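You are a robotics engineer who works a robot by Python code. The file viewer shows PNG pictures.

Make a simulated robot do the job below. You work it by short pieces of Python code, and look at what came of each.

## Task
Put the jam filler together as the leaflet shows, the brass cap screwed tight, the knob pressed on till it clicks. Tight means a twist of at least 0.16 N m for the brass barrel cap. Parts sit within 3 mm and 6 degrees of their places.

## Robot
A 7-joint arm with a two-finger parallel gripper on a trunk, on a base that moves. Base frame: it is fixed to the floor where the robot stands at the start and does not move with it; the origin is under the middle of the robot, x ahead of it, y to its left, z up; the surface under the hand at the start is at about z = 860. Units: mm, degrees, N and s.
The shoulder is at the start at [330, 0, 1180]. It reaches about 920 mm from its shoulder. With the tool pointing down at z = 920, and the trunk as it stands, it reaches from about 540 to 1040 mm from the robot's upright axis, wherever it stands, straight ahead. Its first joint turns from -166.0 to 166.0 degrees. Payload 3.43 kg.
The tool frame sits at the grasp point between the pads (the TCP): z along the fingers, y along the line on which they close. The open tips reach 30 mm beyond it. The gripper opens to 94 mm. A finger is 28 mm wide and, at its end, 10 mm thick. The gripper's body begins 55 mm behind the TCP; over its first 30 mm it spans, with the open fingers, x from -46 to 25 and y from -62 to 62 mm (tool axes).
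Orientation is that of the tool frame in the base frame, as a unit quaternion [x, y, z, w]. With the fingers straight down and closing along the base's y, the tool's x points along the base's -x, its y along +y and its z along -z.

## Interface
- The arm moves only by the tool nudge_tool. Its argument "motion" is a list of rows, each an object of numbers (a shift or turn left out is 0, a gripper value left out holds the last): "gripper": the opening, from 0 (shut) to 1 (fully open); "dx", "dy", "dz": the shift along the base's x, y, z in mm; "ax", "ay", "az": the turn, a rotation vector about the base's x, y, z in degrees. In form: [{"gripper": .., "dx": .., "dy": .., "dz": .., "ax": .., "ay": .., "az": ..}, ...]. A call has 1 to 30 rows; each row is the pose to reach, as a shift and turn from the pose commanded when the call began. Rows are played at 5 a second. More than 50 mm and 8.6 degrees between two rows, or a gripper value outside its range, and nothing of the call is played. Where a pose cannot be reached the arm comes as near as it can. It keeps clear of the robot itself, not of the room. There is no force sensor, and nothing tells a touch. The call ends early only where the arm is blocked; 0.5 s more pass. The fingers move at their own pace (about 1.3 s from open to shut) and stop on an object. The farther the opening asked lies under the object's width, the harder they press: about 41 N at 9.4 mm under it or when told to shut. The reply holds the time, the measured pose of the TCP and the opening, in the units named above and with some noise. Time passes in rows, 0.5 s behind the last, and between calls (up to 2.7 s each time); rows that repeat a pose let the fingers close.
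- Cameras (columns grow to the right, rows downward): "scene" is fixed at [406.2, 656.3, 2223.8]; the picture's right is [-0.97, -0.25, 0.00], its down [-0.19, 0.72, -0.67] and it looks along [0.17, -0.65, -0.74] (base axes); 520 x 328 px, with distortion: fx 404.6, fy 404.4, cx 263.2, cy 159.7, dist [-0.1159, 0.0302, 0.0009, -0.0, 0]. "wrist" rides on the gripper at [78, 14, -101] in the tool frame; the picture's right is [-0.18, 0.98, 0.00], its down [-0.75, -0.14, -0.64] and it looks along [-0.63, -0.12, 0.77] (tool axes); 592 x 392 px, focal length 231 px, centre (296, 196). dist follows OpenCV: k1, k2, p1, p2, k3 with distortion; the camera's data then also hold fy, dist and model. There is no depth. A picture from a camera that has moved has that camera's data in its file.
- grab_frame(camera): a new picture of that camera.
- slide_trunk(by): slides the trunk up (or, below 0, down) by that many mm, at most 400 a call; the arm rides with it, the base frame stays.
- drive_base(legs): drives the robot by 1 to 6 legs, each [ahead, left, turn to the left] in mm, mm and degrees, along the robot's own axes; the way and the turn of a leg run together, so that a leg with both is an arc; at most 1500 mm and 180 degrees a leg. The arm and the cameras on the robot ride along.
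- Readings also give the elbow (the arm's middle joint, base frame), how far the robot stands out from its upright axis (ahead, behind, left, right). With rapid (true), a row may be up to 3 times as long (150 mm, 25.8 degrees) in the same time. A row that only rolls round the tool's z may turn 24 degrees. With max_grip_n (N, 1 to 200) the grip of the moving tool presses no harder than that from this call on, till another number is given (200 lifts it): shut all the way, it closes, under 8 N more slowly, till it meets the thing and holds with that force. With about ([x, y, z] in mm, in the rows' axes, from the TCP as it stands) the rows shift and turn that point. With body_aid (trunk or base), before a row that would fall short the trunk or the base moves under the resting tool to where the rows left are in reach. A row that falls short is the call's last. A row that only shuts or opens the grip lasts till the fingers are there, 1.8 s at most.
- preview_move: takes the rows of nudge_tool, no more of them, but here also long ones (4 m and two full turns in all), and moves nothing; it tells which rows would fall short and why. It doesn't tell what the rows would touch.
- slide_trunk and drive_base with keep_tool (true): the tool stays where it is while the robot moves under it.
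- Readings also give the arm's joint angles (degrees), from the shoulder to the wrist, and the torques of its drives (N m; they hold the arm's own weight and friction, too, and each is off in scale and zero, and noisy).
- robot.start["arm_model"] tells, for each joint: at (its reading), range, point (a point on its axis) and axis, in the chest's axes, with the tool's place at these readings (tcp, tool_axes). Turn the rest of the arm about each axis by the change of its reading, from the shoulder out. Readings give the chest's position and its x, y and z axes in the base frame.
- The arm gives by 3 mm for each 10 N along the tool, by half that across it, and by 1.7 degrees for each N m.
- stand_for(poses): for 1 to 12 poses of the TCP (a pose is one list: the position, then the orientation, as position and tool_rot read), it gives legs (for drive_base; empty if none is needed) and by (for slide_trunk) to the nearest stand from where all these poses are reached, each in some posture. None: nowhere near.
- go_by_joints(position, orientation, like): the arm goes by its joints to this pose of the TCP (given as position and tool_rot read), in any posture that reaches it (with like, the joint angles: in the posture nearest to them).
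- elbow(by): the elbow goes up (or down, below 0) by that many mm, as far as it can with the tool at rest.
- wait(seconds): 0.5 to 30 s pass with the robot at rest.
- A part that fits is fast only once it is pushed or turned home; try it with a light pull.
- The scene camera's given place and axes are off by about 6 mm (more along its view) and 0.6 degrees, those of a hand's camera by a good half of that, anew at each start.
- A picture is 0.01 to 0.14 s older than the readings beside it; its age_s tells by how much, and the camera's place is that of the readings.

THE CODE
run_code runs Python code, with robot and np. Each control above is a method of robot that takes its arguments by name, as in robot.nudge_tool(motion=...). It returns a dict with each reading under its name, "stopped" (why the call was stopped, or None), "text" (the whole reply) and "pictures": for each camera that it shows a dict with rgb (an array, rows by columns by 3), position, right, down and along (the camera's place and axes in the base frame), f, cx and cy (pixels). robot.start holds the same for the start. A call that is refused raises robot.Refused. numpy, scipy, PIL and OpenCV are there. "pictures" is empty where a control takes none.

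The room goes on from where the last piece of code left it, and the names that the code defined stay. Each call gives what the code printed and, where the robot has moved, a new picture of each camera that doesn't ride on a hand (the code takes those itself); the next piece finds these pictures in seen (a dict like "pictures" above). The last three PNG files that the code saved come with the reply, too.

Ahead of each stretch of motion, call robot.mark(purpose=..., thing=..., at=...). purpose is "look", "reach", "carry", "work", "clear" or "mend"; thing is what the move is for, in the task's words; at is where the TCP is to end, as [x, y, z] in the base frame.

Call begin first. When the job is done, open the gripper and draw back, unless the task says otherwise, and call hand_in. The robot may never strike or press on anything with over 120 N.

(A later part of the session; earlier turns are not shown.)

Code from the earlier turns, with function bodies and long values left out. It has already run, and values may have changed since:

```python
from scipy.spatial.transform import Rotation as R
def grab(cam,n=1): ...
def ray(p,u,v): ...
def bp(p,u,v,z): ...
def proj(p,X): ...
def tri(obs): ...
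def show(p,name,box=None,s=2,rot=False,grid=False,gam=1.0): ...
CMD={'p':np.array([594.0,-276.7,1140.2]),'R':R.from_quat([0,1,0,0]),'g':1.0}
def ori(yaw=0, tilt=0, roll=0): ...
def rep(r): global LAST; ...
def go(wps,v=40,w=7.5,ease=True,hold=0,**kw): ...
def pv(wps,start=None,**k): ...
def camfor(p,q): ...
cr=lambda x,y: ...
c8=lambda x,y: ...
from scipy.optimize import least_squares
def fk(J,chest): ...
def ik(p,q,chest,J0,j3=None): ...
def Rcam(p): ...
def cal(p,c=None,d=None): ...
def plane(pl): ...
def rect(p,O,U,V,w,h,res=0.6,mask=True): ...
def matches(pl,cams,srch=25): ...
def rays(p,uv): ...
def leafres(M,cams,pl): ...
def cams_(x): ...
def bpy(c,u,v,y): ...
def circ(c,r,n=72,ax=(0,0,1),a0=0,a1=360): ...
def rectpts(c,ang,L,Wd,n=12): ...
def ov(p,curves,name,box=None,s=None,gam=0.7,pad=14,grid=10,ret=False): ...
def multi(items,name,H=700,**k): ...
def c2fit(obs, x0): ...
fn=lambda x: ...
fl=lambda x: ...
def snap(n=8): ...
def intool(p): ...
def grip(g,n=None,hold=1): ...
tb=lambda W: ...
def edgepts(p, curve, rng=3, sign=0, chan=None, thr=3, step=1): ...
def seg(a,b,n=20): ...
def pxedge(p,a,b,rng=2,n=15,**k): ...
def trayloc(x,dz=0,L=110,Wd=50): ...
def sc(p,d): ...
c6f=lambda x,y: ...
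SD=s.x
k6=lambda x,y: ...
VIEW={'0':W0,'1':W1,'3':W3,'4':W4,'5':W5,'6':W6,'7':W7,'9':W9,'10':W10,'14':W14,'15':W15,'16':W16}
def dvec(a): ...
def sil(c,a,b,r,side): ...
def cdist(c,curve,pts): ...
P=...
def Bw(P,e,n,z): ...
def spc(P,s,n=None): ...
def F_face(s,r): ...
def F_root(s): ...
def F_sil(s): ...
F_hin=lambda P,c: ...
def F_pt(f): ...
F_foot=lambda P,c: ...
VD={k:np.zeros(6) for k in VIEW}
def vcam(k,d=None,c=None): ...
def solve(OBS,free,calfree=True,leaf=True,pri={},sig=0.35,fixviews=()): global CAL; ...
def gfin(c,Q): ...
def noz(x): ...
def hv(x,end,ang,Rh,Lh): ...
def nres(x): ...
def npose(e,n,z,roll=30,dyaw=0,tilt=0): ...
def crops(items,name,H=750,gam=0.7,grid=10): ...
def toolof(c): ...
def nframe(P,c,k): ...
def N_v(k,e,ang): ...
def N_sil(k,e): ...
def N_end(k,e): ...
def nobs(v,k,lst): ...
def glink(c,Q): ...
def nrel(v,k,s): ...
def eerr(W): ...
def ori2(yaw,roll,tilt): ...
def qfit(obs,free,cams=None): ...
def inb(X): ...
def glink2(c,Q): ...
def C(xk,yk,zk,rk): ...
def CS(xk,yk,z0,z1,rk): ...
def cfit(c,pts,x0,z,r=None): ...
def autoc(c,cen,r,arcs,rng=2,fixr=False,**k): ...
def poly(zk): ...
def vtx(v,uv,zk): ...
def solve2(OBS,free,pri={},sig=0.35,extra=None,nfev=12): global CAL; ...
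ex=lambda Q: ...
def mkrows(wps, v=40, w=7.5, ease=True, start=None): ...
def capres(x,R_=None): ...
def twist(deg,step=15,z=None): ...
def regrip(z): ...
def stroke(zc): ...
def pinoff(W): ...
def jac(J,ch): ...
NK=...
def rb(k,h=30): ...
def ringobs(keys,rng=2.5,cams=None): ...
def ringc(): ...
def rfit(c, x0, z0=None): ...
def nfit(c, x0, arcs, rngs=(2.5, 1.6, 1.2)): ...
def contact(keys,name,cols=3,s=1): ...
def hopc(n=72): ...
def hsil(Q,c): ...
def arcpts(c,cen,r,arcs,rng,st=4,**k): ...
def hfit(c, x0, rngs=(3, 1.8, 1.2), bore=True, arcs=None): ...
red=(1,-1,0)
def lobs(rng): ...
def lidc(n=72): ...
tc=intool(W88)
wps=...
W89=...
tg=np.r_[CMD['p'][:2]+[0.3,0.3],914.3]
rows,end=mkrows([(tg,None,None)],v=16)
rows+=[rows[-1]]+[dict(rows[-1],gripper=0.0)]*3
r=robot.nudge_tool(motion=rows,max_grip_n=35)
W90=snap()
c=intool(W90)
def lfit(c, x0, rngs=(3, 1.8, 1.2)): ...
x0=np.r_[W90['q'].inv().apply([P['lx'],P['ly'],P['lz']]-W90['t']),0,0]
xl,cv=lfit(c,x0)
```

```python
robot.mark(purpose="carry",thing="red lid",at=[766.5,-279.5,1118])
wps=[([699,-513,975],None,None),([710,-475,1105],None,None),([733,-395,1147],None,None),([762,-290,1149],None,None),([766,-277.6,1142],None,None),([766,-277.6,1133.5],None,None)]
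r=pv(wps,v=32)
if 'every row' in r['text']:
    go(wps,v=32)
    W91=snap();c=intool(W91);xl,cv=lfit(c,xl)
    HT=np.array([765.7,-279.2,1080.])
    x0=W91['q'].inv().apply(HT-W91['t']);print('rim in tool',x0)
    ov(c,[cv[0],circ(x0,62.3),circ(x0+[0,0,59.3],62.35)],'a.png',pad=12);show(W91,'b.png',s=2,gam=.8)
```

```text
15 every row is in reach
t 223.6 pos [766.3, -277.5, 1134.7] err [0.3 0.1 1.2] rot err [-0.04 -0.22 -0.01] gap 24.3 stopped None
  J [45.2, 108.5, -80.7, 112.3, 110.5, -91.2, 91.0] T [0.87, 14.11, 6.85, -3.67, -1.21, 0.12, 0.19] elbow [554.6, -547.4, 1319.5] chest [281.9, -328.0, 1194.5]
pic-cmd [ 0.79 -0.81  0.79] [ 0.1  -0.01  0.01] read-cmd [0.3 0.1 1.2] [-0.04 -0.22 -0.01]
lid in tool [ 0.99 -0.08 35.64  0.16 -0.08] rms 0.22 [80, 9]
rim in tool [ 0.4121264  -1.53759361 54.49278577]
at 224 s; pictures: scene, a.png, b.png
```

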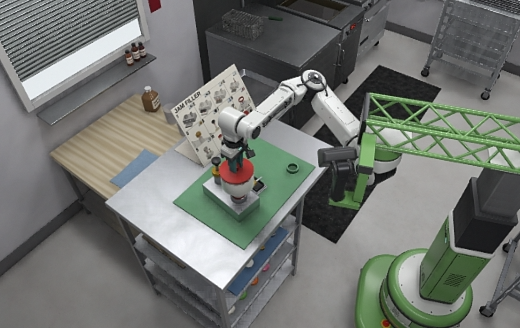

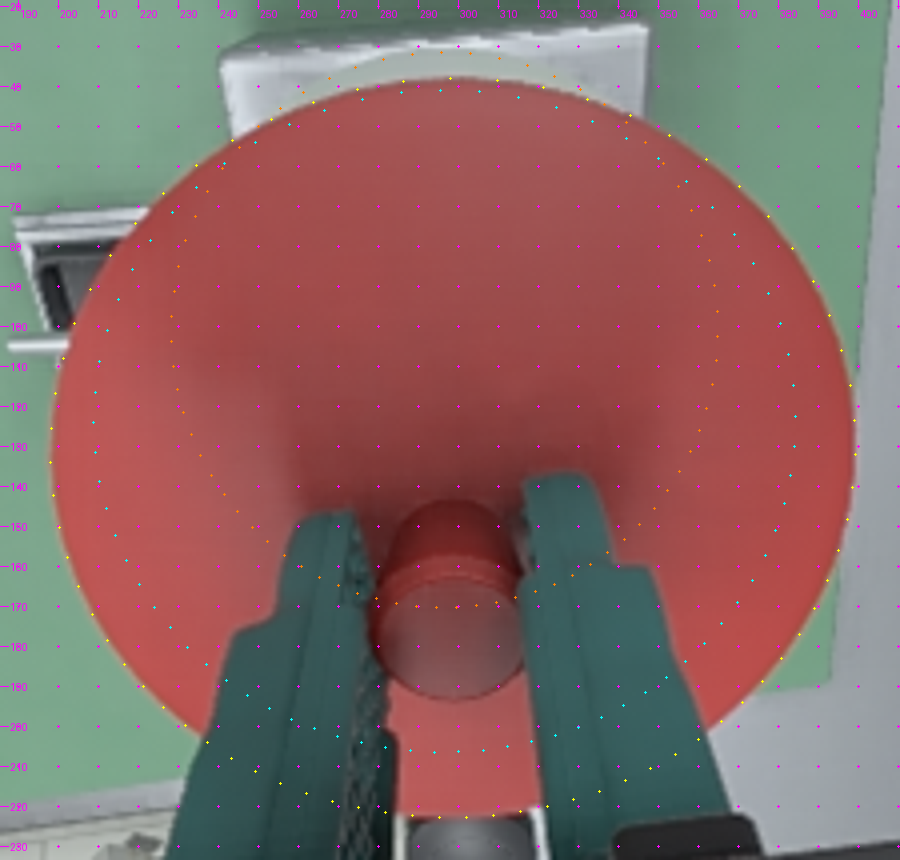

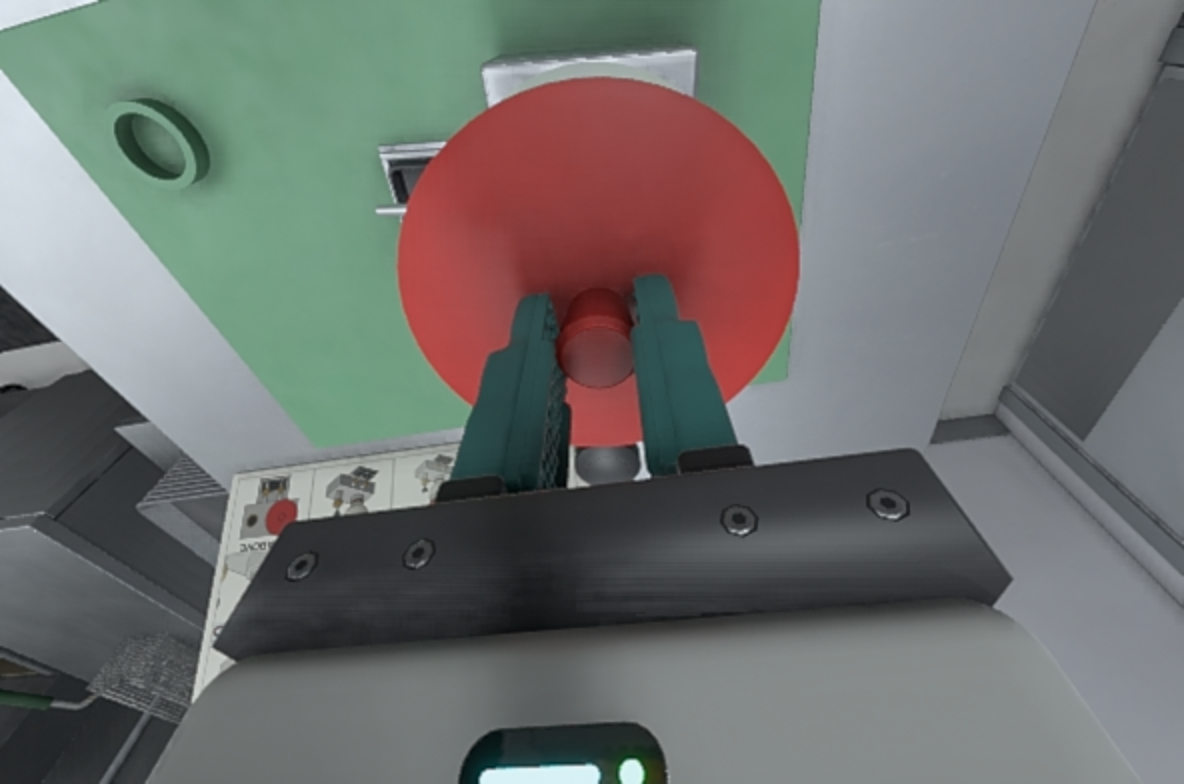

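```python
def hoparc(W,x0):
    c=intool(W);cen=x0+[0,0,59.3]
    pts=arcpts(c,cen,62.35,[(-14,36)],2.5,st=1.5,thr=2)
    s=least_squares(lambda x:cdist(c,circ([x[0],x[1],cen[2]],62.35,360),pts),cen[:2],loss='soft_l1',f_scale=.2);return s.x.round(2),len(pts),np.abs(s.fun).mean().round(2)
print(hoparc(W91,x0))
p=CMD['p']+[0,-1.2,0]
go([([p[0],p[1],1127],None,None)],v=4)
W92=snap();c=intool(W92);xl,cv=lfit(c,xl)
x0=W92['q'].inv().apply(HT-W92['t']);print('rim in tool',x0,hoparc(W92,x0))
ov(c,[cv[0],circ(x0+[0,0,59.3],62.35,144)],'a.png',box=(230,15,365,70),s=10)
```

```text
(array([ 1.19, -1.14]), 19, np.float64(0.55))
t 224.6 pos [766.4, -281.0, 1127.5] err [ 0.4 -2.2  0.5] rot err [-0.13 -0.09 -0.01] gap 24.3 stopped None
  J [45.4, 107.9, -81.2, 112.8, 109.8, -90.8, 91.1] T [0.29, 13.54, 6.5, -3.41, -1.43, 0.15, 0.15] elbow [552.7, -552.3, 1313.8] chest [281.9, -328.0, 1194.6]
pic-cmd [ 1.29 -2.05 -0.4 ] [-0.04 -0.1  -0.06] read-cmd [ 0.4 -2.2  0.5] [-0.13 -0.09 -0.01]
lid in tool [ 9.90e-01 -9.00e-02  3.56e+01  1.10e-01 -3.00e-02] rms 0.23 [80, 9]
rim in tool [ 1.80661656  1.20514936 47.04351417] (array([2.42, 0.8 ]), 17, np.float64(0.54))
at 225 s; pictures: scene, a.png
```

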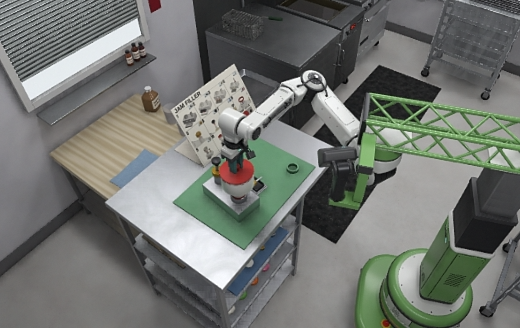

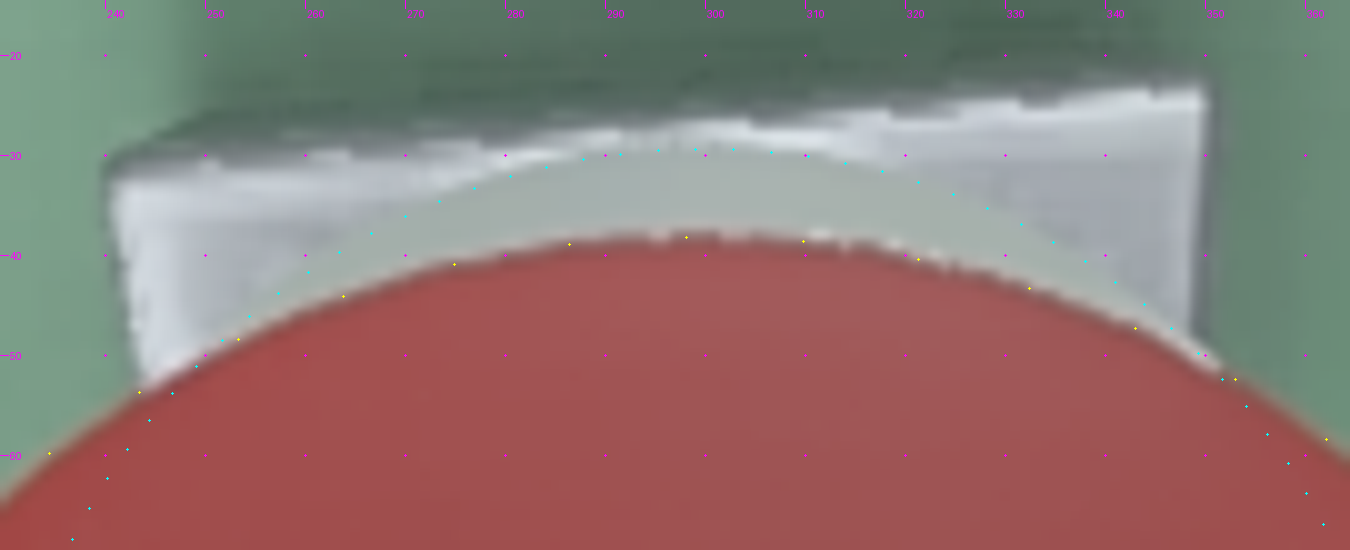

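```python
p=CMD['p']+[-0.7,0.8,0]
go([([p[0],p[1],1126.3],None,None),([p[0],p[1],1116],None,None)],v=2.5,hold=1)
W93=snap();c=intool(W93);xl2,cv=lfit(c,xl)
x0=W93['q'].inv().apply(HT-W93['t']);print('rim in tool',x0,hoparc(W93,x0))
print('lid world',W93['t']+W93['q'].apply(xl2[:3]))
ov(c,[cv[0],circ(x0+[0,0,59.3],62.35,144)],'a.png',box=(190,10,410,230),s=5)
```

```text
t 226.0 pos [765.5, -279.7, 1116.7] err [ 0.2 -1.7  0.7] rot err [-0.04 -0.22 -0.01] gap 24.3 stopped None
  J [45.3, 107.1, -82.0, 113.5, 108.7, -90.2, 91.5] T [0.72, 13.05, 6.23, -3.72, -1.26, -0.19, 0.14] elbow [557.2, -550.9, 1309.8] chest [281.8, -328.0, 1194.7]
pic-cmd [ 1.67 -0.99  0.65] [ 0.06 -0.04 -0.07] read-cmd [ 0.2 -1.7  0.7] [-0.04 -0.22 -0.01]
lid in tool [ 0.95 -0.08 35.57  0.11 -0.13] rms 0.26 [80, 9]
rim in tool [ 0.6273977  -0.1017572  36.67492141] (array([ 1.41, -0.17]), 22, np.float64(0.94))
lid world [ 765.4049529  -279.05666593 1081.10121944]
at 226 s; pictures: scene, a.png
```

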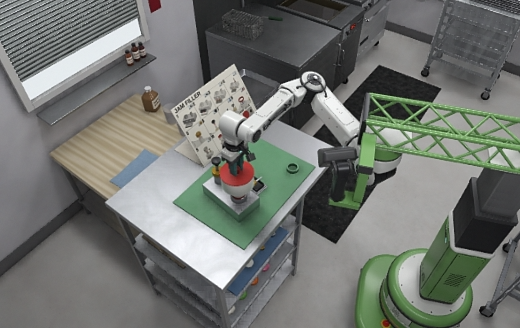

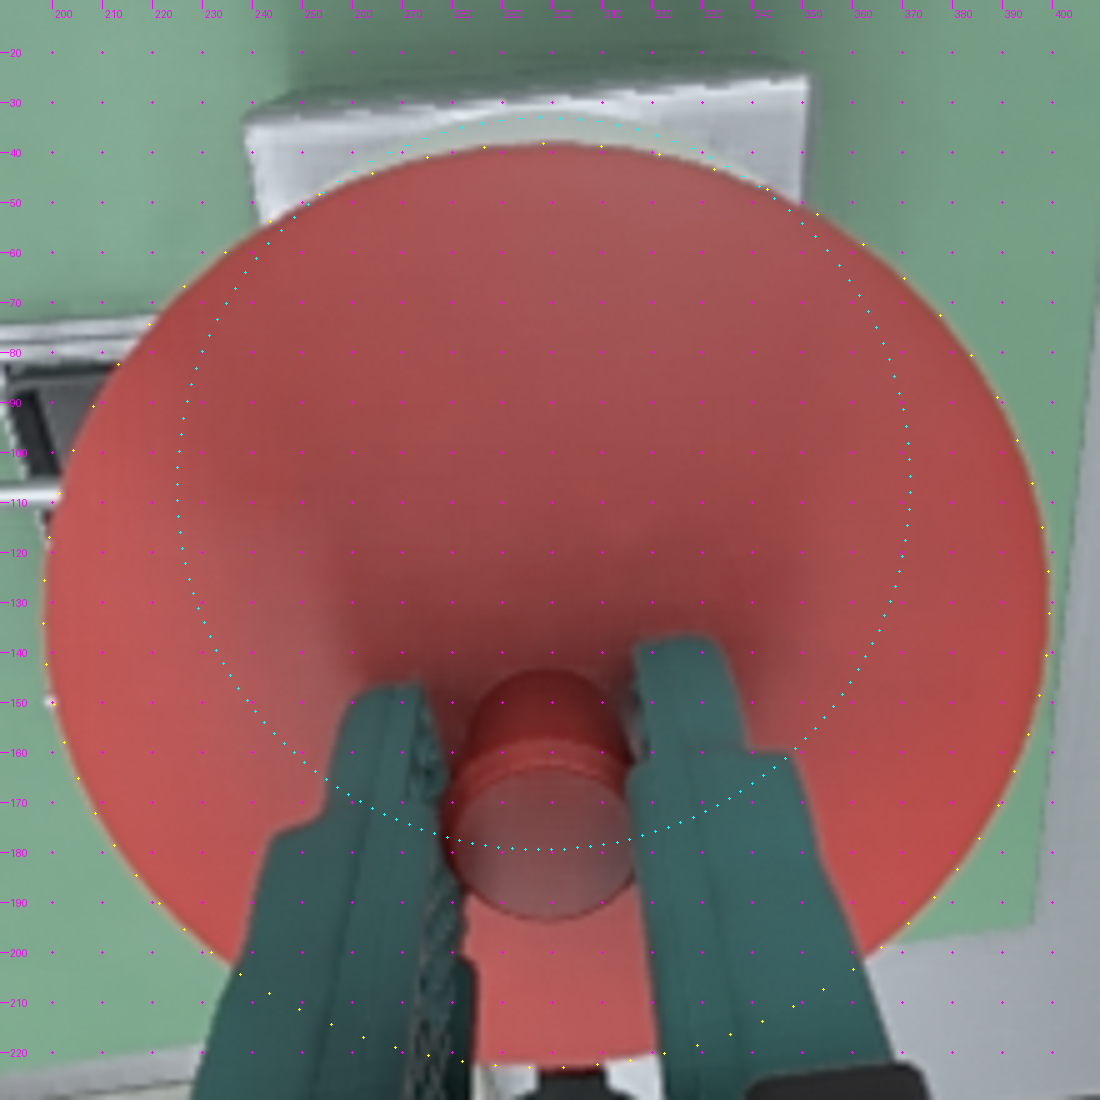

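```python
robot.mark(purpose="work",thing="red lid",at=[766,-279.5,1116])
go([([p[0],p[1],1100.5],None,None)],v=4,hold=2)
W94=snap();c=intool(W94);xl3,cv=lfit(c,xl)
x0=W94['q'].inv().apply(HT-W94['t']);print('rim in tool',x0)
print('lid world',W94['t']+W94['q'].apply(xl3[:3]))
crops([(W93,(220,10,380,120)),(W94,(220,10,380,120))],'a.png',H=550)
S=grab('scene',12);show(S,'b.png',box=(200,145,280,225),s=11,gam=.8)
```

```text
t 227.5 pos [766.6, -279.8, 1116.1] err [ 1.3 -1.8 15.6] rot err [ 0.09 -0.72 -0.01] gap 24.4 stopped None
  J [45.4, 106.7, -82.2, 114.0, 107.7, -89.9, 91.9] T [-0.12, 6.63, -2.54, 0.53, 1.15, 0.5, 0.17] elbow [556.4, -554.5, 1307.6] chest [280.8, -327.2, 1195.1]
pic-cmd [ 1.42 -2.65 15.03] [ 0.12 -0.73 -0.04] read-cmd [ 1.3 -1.8 15.6] [ 0.09 -0.72 -0.01]
lid in tool [ 1.27 -0.22 33.64  0.52  0.42] rms 0.25 [80, 9]
rim in tool [ 1.66712987  0.35728821 35.80210598]
lid world [ 765.8269924  -279.89101276 1082.16027135]
at 228 s; pictures: scene, a.png, b.png
```

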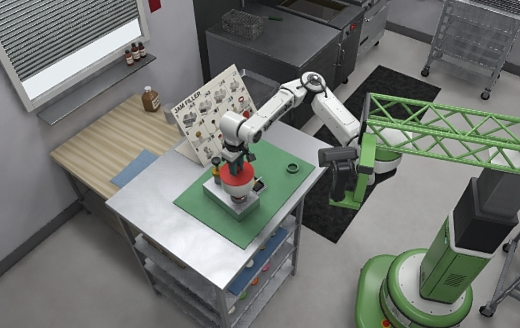

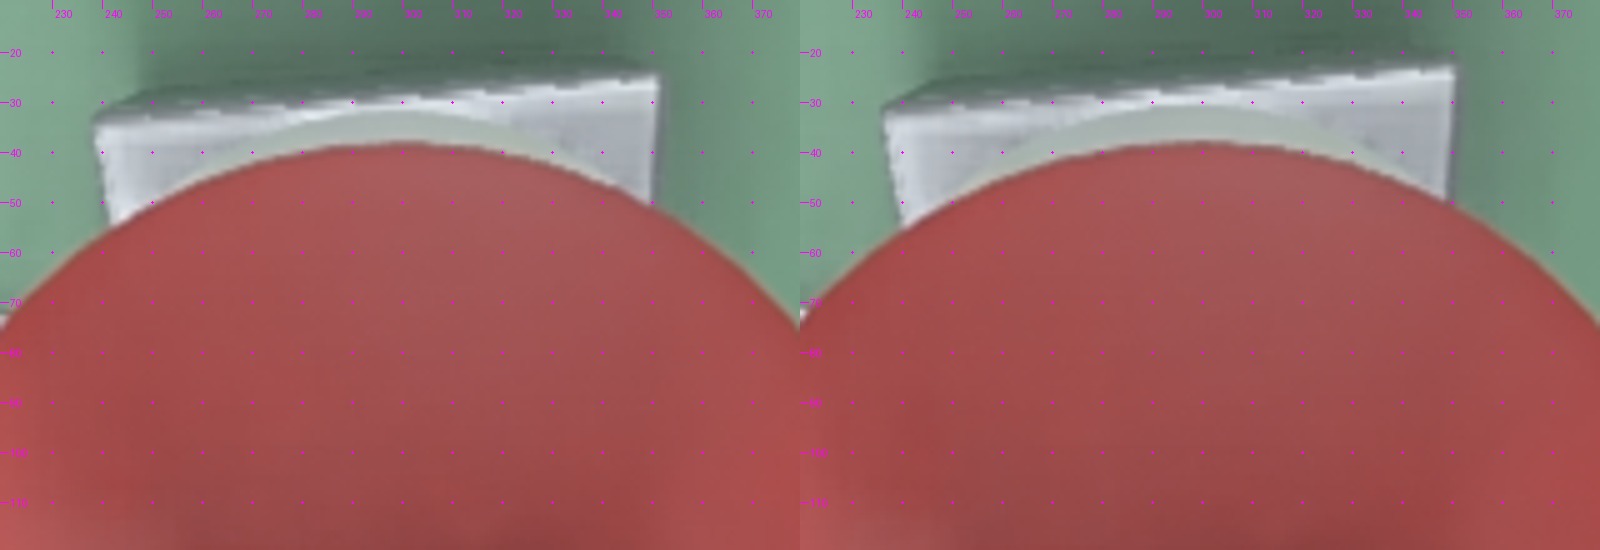

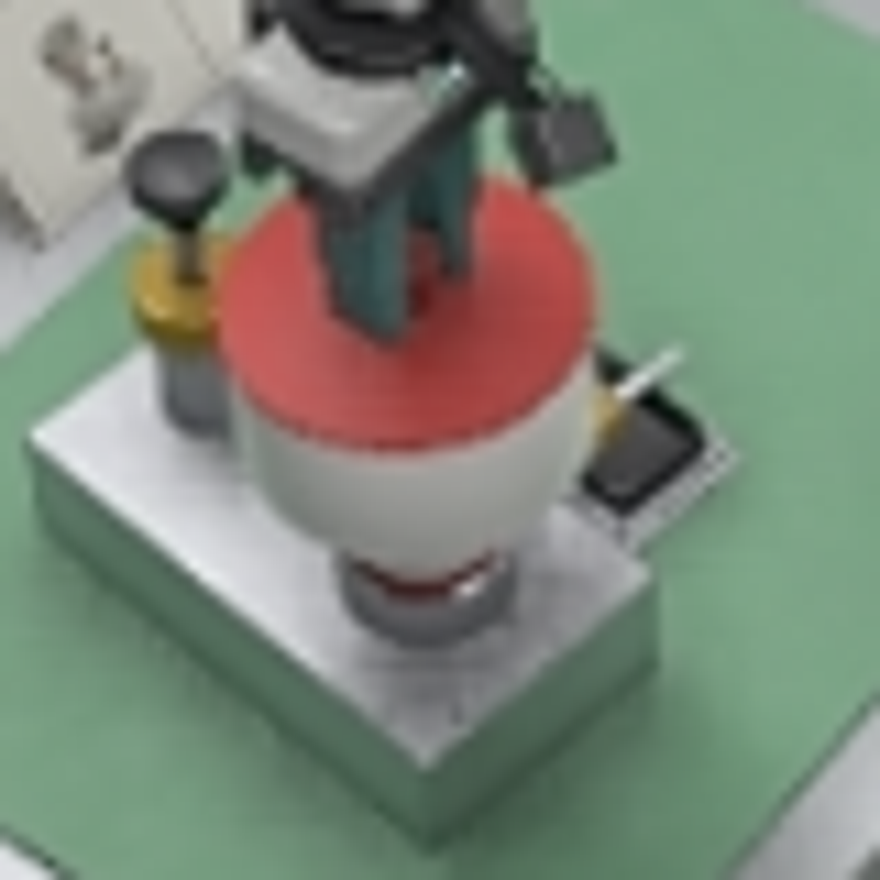

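```python
fin=np.array([622,-455,1150.])
q=ori(-22)
print([proj(tc,q.inv().apply(np.array(X)-fin))[0].round(0).tolist() for X in ([765.9,-278.7,965],[765.9,-278.7,1080],[870,-337,1060],[800,-400,880])])
wps=[([p[0],p[1],1116.5],None,None),([p[0],p[1],1155],None,0.6),([730,-325,1168],None,None),(fin,None,1.0)]
r=pv(wps,v=38)
```

```text
[[481.0, 114.0], [564.0, 163.0], [485.0, 237.0], [377.0, 149.0]]
9 every row is in reach
at 228 s; pictures: scene
```

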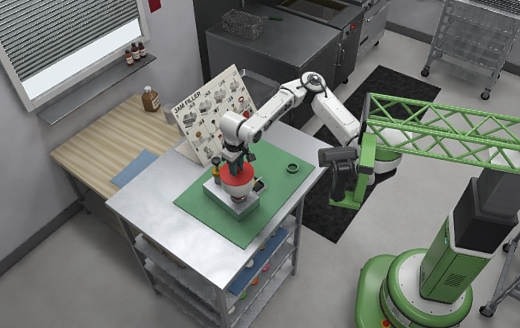

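```python
robot.mark(purpose="clear",thing="red lid",at=fin.tolist())
rows,end=mkrows([([p[0],p[1],1116.0],None,None)],v=8,ease=False)
rows+=[dict(rows[-1],gripper=0.6)]
r=robot.nudge_tool(motion=rows,max_grip_n=200);CMD.update(end);CMD['g']=0.6;rep(r)
wps=[([p[0],p[1],1155],None,None),([730,-325,1168],ori(-18),1.0),(fin,ori(-5),None)]
go(wps,v=36)
W95=snap();show(W95,'a.png',s=2,gam=.8)
c=cal(W95)
cvs=[circ([*NK[:2],957.1],32.8),circ([*NK[:2],957.1],29.5),circ([*NK[:2],965.3],29.5),circ([765.8,-279,1081.8],64.5),circ([P['bx'],P['by'],1060],18.6,36)]
ov(c,cvs,'b.png',pad=20)
S=grab('scene',12);show(S,'c.png',box=(170,125,320,250),s=7,gam=.8)
```

```text
t 228.8 pos [765.1, -278.0, 1116.0] err [-0.2  0.   0. ] rot err [ 0.25  0.07 -0.15] gap 56.5 stopped None
  J [45.4, 106.6, -81.8, 113.6, 108.5, -90.4, 91.7] T [0.56, 13.57, 6.09, -3.29, -1.21, 0.1, 0.16] elbow [556.4, -554.5, 1307.6] chest [281.4, -327.9, 1195.4]
t 231.3 pos [623.8, -455.6, 1150.5] err [ 1.8 -0.6  0.5] rot err [ 0.45 -0.13  0.07] gap 93.6 stopped None
  J [81.5, 101.7, -64.2, 134.6, 116.8, -99.0, 63.1] T [-0.44, 11.29, 5.61, -4.43, -1.08, -0.07, 0.16] elbow [367.2, -680.4, 1286.5] chest [281.3, -328.0, 1195.7]
pic-cmd [ 0.91 -2.32  0.79] [ 0.33 -0.12  0.05] read-cmd [ 1.8 -0.6  0.5] [ 0.45 -0.13  0.07]
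at 231 s; pictures: scene, a.png, b.png, c.png
```

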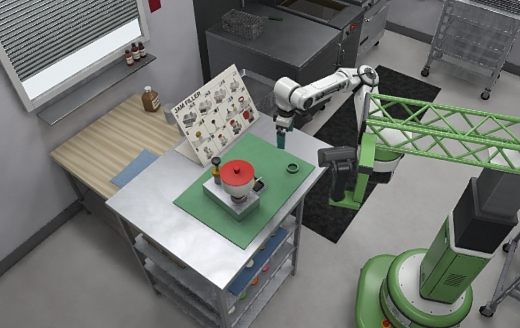

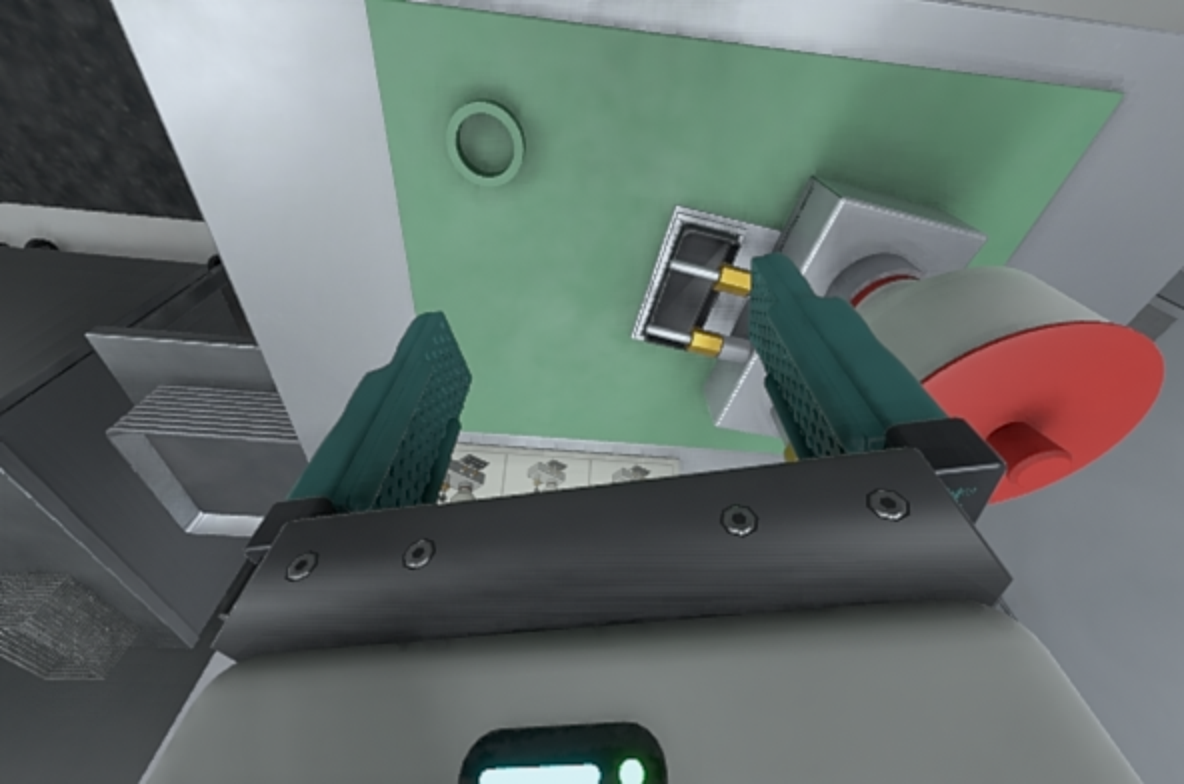

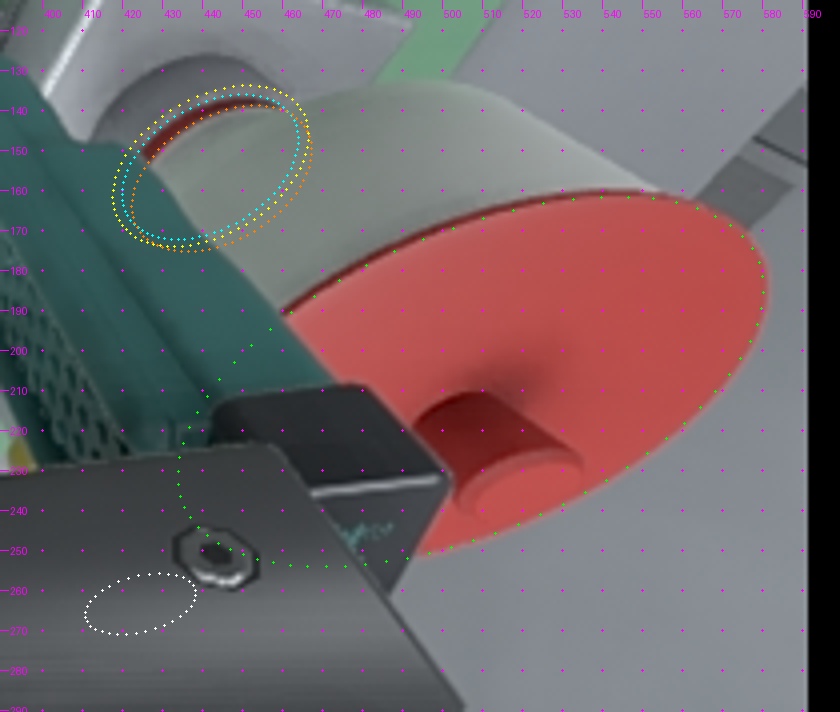

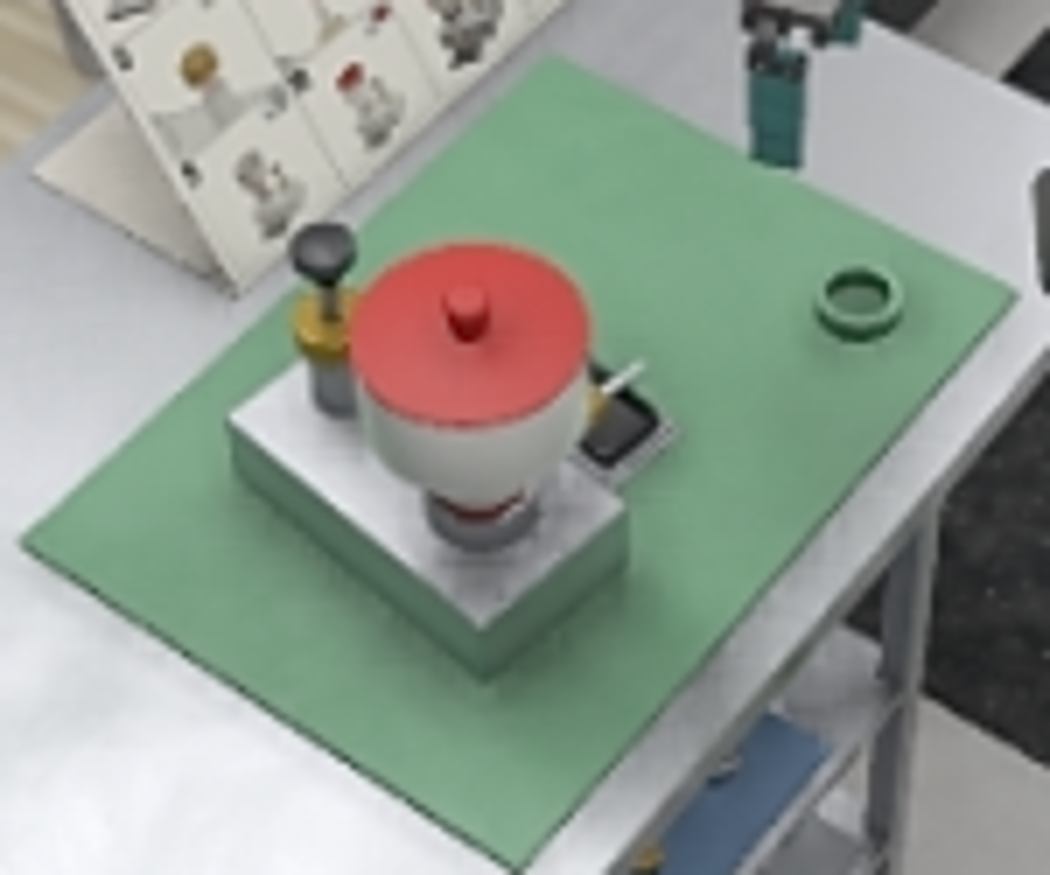

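```python
show(W89,'a.png',box=(385,0,592,215),s=5,gam=.7)
s_=sc(S,SD)
ov(s_,[circ([P['bx'],P['by'],1058],18.6,24),circ([P['bx'],P['by'],1000],23.6,24),circ([765.8,-279,1081.8],64.5,48),circ([*NK[:2],957.1],29.5,24)],'b.png',pad=10)
show(W95,'c.png',box=(305,90,400,190),s=8,gam=.7)
```

```text
at 231 s; pictures: a.png, b.png, c.png
```

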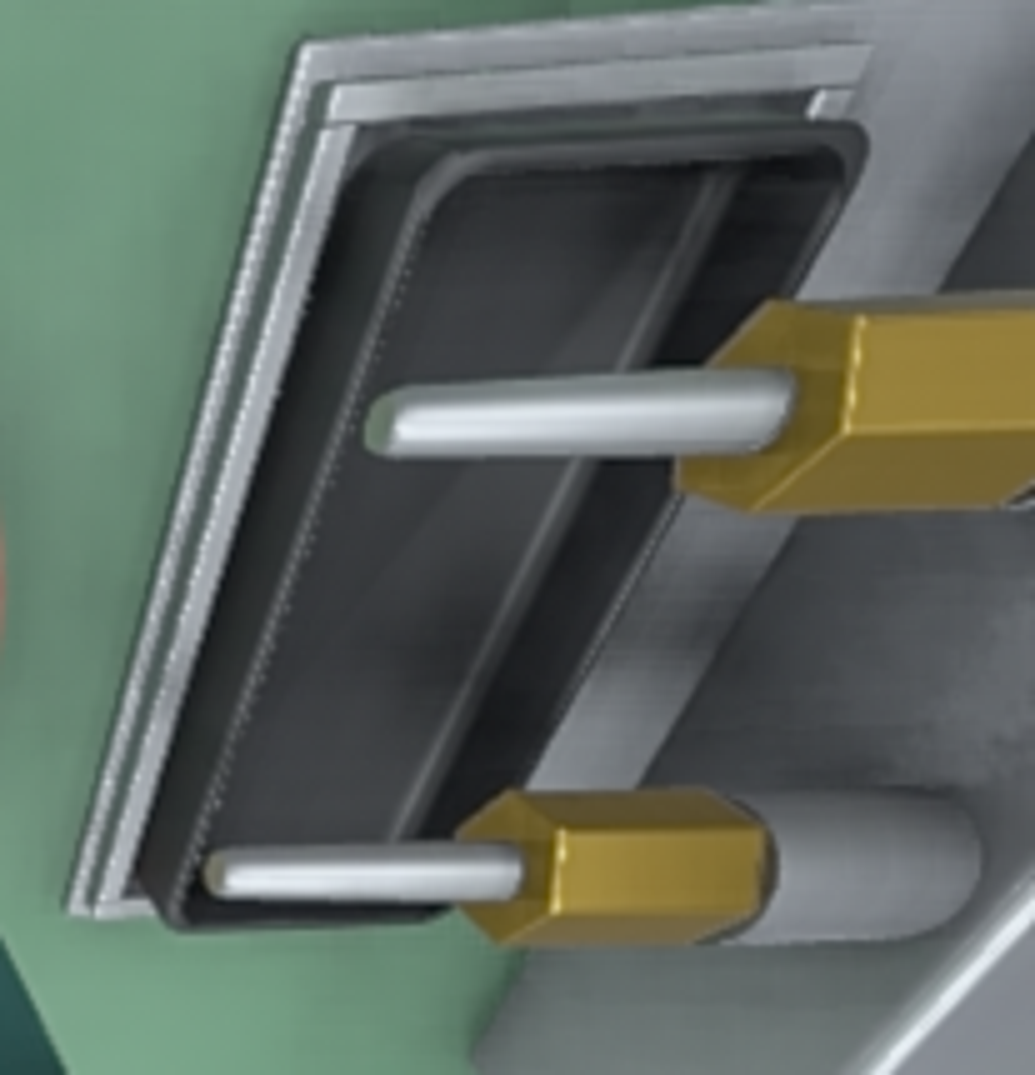

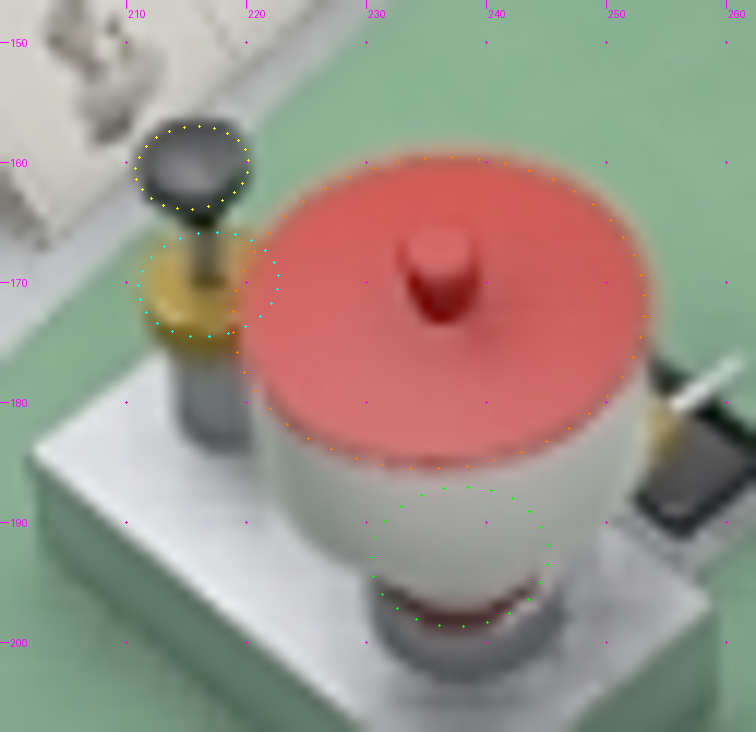

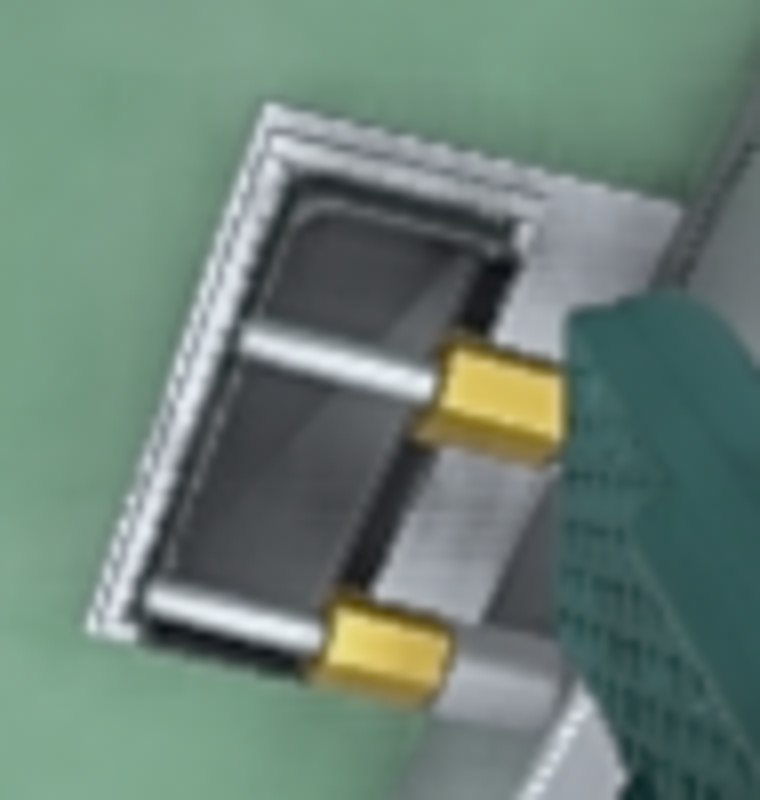

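Request:
hand_in()

```text
Handed in.
```

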